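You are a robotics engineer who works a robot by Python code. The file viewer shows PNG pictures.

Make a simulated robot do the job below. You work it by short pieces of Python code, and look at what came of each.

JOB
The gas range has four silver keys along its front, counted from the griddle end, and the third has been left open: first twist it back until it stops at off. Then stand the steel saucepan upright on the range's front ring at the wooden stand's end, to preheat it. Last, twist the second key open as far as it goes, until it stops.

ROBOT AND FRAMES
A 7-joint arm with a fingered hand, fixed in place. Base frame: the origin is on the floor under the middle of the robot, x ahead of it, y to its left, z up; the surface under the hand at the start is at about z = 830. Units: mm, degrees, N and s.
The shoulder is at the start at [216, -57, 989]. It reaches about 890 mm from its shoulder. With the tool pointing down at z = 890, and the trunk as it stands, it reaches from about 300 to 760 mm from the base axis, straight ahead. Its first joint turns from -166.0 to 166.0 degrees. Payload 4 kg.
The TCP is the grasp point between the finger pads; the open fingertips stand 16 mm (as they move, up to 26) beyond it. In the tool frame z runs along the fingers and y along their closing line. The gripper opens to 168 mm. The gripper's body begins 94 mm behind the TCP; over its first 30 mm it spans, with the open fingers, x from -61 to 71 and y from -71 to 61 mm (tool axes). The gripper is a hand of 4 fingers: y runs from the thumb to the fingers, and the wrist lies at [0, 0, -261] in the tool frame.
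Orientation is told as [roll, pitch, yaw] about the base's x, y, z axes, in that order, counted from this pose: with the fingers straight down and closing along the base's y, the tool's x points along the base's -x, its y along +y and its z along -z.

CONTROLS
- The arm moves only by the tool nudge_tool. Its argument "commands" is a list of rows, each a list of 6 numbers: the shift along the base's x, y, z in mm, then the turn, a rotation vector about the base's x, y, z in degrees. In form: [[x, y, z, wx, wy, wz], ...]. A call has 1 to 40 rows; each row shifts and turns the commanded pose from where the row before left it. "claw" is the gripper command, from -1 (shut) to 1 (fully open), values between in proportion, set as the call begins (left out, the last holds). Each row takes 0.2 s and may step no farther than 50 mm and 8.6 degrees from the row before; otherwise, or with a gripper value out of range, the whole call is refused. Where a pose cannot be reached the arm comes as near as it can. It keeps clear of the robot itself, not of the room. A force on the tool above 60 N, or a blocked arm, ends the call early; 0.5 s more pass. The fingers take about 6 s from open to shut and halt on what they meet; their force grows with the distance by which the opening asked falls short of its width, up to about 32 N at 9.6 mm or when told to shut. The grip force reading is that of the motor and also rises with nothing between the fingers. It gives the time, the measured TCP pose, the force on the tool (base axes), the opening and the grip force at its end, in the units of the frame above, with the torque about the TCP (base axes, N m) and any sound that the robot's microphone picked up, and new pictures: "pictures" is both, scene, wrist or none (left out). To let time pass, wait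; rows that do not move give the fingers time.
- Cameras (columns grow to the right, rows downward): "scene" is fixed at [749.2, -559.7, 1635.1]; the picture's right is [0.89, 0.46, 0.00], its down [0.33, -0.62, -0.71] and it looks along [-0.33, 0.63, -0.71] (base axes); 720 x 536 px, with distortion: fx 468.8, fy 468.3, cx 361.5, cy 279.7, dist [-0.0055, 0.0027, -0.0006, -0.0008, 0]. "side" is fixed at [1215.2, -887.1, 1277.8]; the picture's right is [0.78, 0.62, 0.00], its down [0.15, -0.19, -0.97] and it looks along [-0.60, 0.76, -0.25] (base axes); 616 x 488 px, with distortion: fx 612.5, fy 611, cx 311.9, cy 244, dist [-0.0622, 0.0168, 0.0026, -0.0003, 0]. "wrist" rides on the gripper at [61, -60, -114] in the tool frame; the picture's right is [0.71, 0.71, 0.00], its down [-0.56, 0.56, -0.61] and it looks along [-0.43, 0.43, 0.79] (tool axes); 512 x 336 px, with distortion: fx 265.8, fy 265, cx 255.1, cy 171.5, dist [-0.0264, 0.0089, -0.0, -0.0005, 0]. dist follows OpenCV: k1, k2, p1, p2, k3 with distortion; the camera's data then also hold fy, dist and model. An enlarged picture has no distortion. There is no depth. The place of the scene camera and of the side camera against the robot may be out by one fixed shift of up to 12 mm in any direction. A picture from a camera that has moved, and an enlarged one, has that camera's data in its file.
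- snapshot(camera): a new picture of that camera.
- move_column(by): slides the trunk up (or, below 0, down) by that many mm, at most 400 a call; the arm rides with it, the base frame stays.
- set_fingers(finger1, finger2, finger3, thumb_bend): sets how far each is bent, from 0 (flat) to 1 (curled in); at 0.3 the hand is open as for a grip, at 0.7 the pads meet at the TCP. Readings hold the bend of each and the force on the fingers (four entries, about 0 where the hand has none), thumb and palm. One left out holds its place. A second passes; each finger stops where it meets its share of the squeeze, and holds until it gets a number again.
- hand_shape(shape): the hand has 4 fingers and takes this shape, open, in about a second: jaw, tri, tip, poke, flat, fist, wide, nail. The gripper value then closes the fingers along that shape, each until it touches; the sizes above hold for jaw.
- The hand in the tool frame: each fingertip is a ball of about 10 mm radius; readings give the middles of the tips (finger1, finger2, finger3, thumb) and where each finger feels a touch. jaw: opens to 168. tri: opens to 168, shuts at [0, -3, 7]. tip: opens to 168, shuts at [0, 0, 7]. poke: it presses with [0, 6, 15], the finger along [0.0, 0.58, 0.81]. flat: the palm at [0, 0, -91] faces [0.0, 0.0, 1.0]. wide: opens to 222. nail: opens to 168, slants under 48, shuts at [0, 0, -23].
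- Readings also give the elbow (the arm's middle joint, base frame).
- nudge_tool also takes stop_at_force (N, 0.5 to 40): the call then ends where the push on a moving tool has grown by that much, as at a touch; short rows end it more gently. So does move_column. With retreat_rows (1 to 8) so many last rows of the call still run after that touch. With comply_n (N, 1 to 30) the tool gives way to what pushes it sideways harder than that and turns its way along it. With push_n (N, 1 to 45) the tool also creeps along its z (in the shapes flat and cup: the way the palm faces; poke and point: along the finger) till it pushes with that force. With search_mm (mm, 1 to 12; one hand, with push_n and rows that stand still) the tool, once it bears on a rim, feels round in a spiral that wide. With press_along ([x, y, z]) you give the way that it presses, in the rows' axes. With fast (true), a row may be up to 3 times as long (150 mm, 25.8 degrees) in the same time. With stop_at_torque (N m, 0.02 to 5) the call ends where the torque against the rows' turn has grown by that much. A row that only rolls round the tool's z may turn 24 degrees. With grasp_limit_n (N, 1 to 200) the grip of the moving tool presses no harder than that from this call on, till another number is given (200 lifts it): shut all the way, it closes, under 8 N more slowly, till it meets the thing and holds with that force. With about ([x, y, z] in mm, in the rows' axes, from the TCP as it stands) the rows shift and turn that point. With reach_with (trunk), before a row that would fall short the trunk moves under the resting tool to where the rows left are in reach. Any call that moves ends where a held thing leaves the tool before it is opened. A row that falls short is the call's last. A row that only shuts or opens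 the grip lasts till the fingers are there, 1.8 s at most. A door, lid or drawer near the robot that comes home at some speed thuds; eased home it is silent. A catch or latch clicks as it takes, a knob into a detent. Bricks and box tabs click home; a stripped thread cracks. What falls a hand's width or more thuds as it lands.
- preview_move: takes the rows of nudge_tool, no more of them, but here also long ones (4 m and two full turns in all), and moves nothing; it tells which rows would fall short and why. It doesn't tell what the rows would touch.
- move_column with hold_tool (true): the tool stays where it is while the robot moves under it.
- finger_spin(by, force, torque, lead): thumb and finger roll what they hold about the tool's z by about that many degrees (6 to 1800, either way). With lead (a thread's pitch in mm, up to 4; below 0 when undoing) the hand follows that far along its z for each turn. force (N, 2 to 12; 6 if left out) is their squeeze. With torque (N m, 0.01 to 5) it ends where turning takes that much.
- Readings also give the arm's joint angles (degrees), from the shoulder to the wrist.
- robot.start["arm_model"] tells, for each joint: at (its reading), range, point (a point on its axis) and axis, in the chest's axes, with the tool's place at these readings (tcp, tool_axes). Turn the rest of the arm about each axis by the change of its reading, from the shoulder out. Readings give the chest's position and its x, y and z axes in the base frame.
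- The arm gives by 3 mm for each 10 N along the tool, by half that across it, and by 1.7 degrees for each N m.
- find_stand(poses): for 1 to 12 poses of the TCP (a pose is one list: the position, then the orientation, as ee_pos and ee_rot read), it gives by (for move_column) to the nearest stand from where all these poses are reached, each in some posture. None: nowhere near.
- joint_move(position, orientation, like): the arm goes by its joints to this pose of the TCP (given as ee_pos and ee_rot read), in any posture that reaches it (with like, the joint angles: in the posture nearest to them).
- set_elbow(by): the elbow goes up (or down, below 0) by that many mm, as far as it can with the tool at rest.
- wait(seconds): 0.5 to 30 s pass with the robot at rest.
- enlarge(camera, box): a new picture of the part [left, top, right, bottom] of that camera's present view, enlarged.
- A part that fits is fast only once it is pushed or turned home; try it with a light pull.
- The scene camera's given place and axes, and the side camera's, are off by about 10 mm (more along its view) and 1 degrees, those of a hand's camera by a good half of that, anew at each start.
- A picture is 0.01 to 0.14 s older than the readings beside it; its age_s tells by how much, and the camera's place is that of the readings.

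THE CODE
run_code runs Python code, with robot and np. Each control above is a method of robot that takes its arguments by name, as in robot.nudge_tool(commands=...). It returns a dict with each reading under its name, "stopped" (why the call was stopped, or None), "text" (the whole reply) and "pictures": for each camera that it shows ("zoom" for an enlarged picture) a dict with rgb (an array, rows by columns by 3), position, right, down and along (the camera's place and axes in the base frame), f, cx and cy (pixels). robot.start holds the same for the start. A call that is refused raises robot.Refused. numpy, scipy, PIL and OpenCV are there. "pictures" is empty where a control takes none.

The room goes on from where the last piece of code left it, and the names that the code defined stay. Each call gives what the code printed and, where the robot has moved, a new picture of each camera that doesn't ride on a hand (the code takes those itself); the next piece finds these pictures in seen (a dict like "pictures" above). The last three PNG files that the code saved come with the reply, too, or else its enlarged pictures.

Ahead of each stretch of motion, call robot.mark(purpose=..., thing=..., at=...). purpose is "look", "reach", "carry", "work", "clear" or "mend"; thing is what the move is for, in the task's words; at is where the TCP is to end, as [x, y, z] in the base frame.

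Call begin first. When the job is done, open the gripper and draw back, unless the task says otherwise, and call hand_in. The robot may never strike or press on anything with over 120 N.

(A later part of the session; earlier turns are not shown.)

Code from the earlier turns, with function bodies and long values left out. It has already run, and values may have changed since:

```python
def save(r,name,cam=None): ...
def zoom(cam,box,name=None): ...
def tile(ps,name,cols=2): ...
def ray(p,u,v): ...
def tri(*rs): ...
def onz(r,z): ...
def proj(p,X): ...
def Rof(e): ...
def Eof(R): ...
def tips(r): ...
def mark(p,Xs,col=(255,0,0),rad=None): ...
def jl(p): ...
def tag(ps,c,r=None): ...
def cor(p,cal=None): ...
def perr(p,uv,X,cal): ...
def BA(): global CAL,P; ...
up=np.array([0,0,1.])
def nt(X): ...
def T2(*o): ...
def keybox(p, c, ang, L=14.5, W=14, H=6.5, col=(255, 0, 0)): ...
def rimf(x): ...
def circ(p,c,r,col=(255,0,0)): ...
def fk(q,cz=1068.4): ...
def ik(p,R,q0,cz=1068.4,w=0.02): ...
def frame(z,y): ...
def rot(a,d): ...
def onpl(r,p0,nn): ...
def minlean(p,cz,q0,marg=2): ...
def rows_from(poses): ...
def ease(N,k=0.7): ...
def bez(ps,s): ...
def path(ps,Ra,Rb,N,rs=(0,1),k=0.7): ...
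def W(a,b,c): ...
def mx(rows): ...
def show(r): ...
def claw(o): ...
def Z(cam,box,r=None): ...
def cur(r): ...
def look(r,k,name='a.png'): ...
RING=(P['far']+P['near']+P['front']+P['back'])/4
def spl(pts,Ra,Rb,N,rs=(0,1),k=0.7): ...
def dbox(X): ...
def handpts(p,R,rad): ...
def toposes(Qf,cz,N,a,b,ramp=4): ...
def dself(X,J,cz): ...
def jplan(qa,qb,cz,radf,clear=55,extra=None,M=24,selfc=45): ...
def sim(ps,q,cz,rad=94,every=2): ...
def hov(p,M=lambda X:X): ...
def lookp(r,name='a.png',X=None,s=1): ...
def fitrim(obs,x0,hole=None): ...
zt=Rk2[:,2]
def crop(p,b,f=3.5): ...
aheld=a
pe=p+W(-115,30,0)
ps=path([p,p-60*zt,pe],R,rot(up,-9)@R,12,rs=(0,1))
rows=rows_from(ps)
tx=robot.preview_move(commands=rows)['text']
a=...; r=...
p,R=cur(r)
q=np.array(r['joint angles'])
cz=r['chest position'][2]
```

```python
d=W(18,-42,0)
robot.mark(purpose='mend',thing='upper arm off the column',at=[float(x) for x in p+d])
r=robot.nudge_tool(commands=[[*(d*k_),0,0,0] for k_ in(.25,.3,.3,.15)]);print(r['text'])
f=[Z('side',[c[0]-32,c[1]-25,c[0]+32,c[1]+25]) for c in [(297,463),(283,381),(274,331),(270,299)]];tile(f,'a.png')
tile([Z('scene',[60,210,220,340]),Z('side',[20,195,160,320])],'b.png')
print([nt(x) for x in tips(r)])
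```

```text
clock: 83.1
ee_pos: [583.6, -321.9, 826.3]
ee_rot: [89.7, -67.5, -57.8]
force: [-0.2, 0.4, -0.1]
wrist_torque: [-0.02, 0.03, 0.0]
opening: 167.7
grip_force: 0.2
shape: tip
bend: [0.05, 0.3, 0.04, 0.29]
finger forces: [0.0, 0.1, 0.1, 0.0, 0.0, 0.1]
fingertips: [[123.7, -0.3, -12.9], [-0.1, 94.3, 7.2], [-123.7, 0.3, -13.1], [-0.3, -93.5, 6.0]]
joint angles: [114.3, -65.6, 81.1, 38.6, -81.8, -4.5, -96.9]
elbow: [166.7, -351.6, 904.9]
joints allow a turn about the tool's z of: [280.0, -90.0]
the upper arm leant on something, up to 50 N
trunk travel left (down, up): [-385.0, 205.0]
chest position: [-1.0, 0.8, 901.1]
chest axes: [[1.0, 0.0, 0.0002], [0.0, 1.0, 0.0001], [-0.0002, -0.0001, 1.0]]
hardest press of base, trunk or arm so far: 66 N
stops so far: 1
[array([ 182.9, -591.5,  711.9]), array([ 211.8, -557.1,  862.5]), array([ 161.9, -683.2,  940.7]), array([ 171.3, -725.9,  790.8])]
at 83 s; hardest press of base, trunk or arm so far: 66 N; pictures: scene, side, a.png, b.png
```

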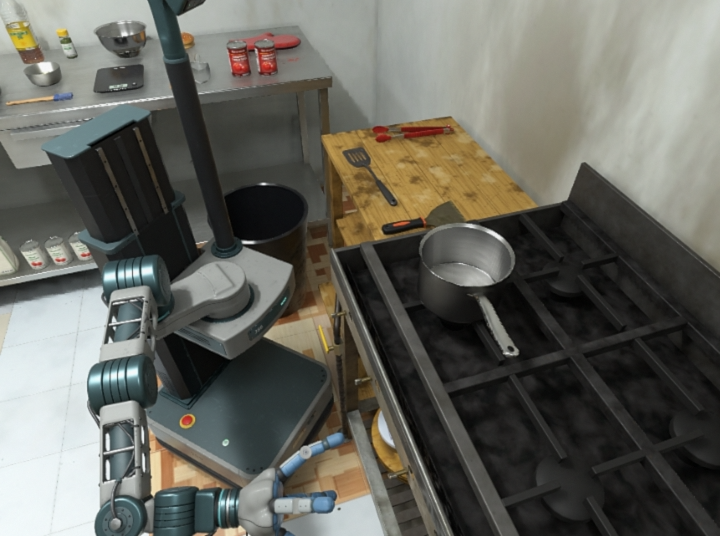

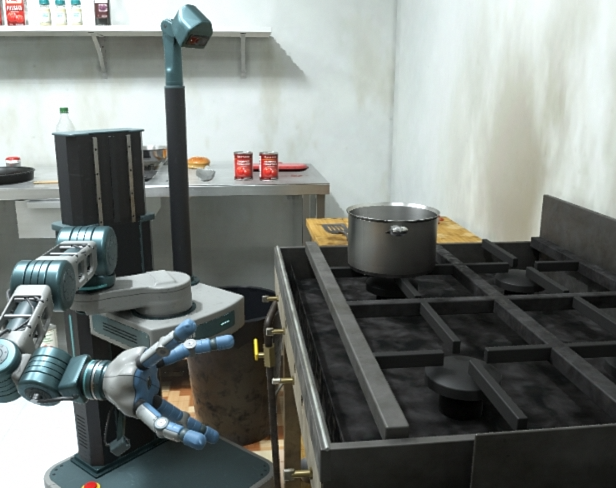

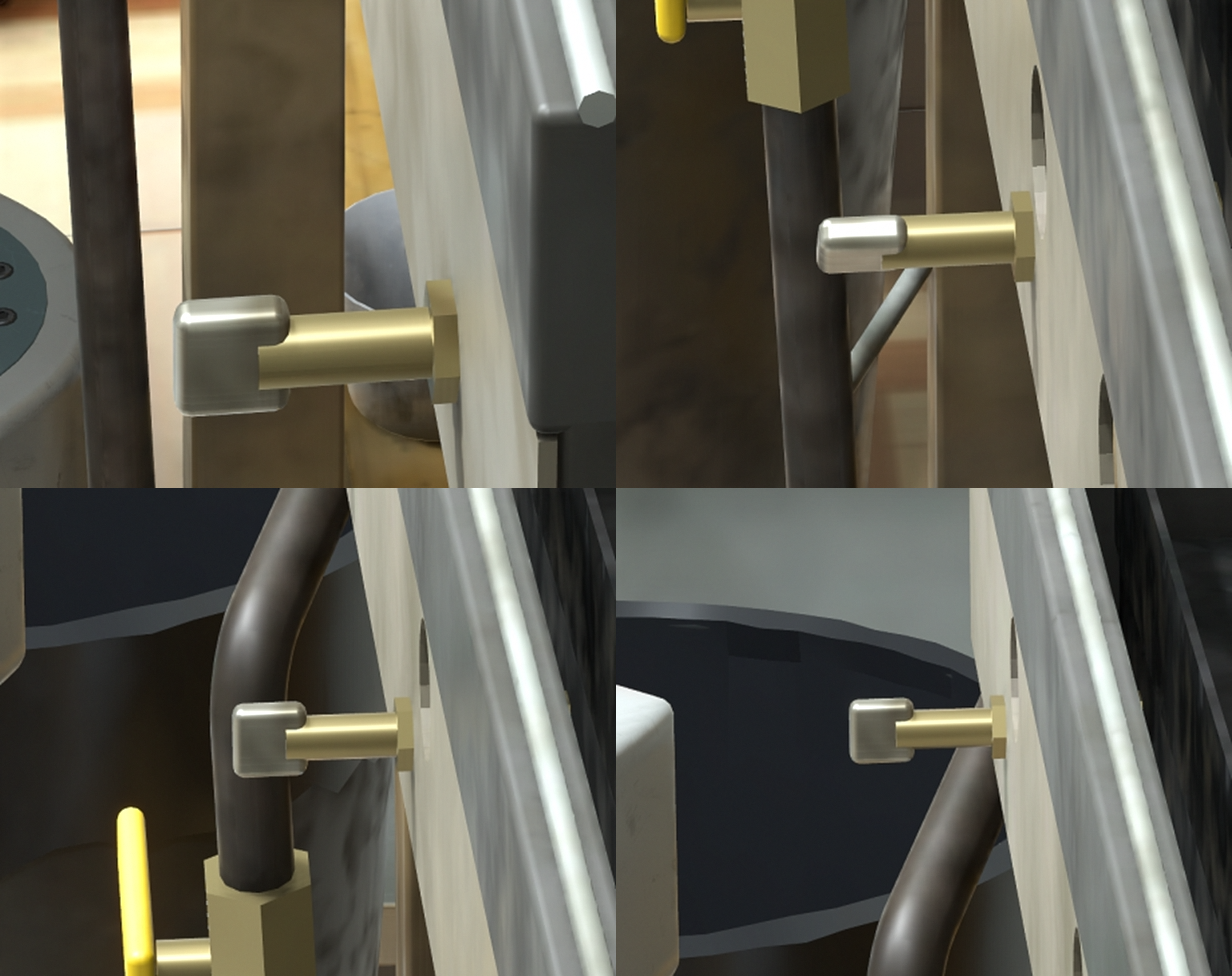

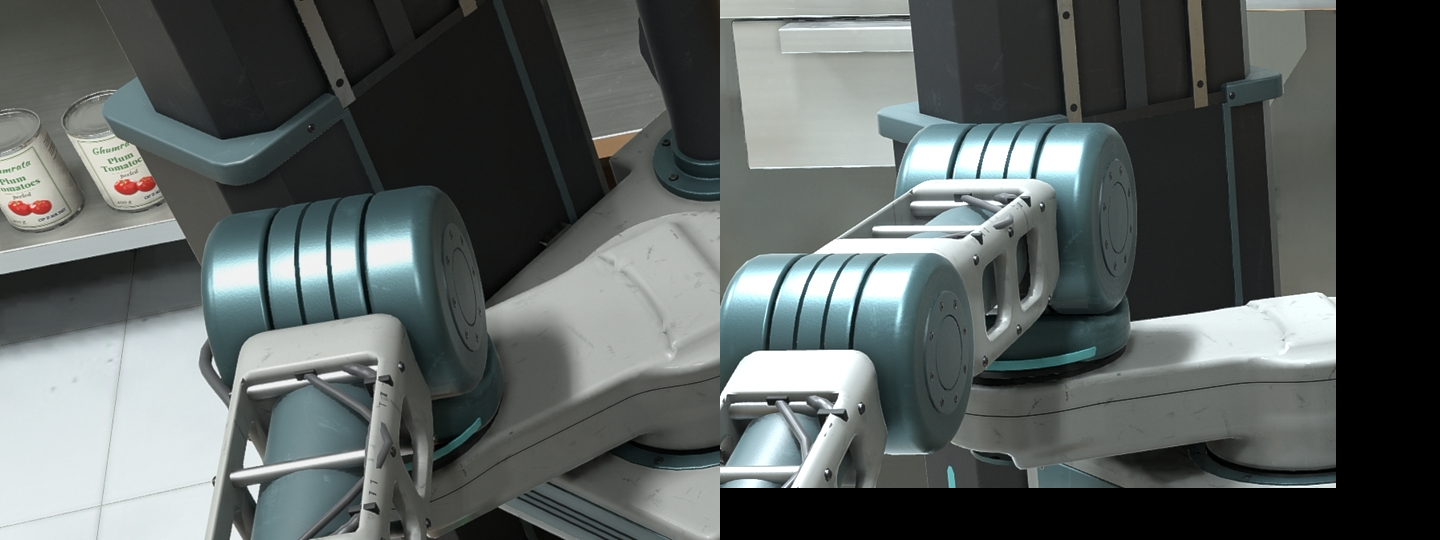

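```python
r=robot.wait(seconds=0.5);print(r['text'])
```

```text
clock: 83.6
ee_pos: [583.6, -321.9, 826.1]
ee_rot: [89.6, -67.7, -57.9]
force: [-0.1, -0.2, -0.3]
mean force: [-0.11, -0.34, -0.3]
wrist_torque: [-0.01, 0.0, 0.01]
opening: 167.7
grip_force: 0.0
shape: tip
bend: [0.05, 0.3, 0.04, 0.29]
finger forces: [0.1, 0.0, 0.0, 0.1, 0.0, 0.0]
fingertips: [[123.7, -0.3, -12.9], [-0.1, 94.3, 7.2], [-123.7, 0.3, -13.1], [-0.3, -93.5, 6.0]]
joint angles: [114.4, -65.7, 81.1, 38.6, -81.7, -4.6, -96.9]
elbow: [164.8, -351.3, 904.5]
trunk travel left (down, up): [-385.0, 205.0]
chest position: [-0.9, 0.8, 901.1]
chest axes: [[1.0, 0.0, 0.0], [0.0, 1.0, 0.0001], [0.0, -0.0001, 1.0]]
hardest press of base, trunk or arm so far: 66 N
stops so far: 1
at 84 s; hardest press of base, trunk or arm so far: 66 N; pictures: scene, side
```

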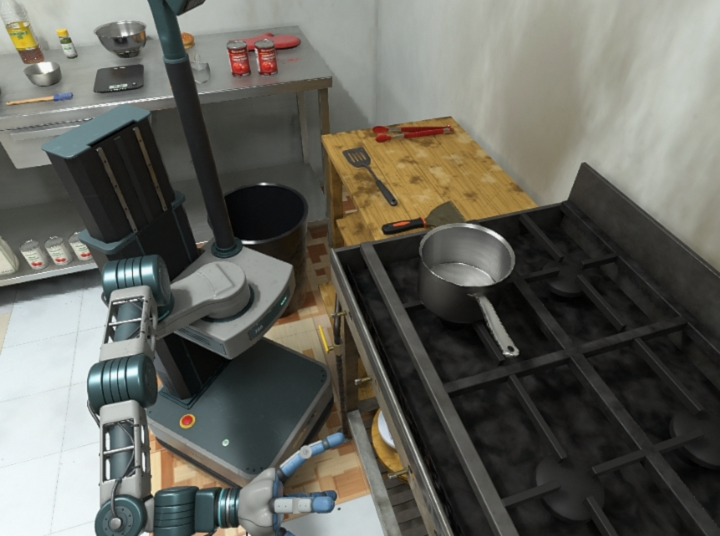

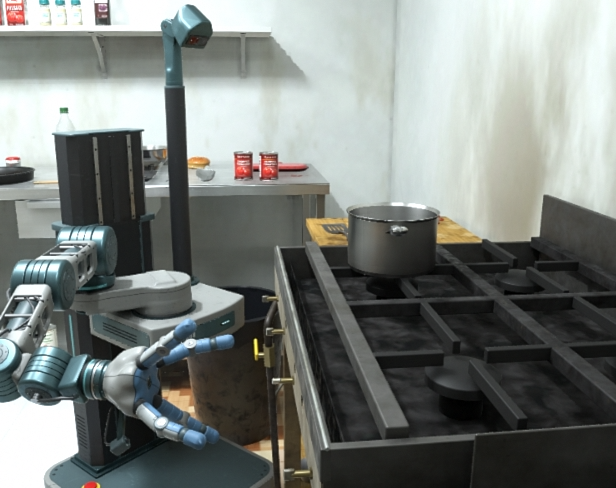

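Request:
hand_in()

```text
Handed in.
```

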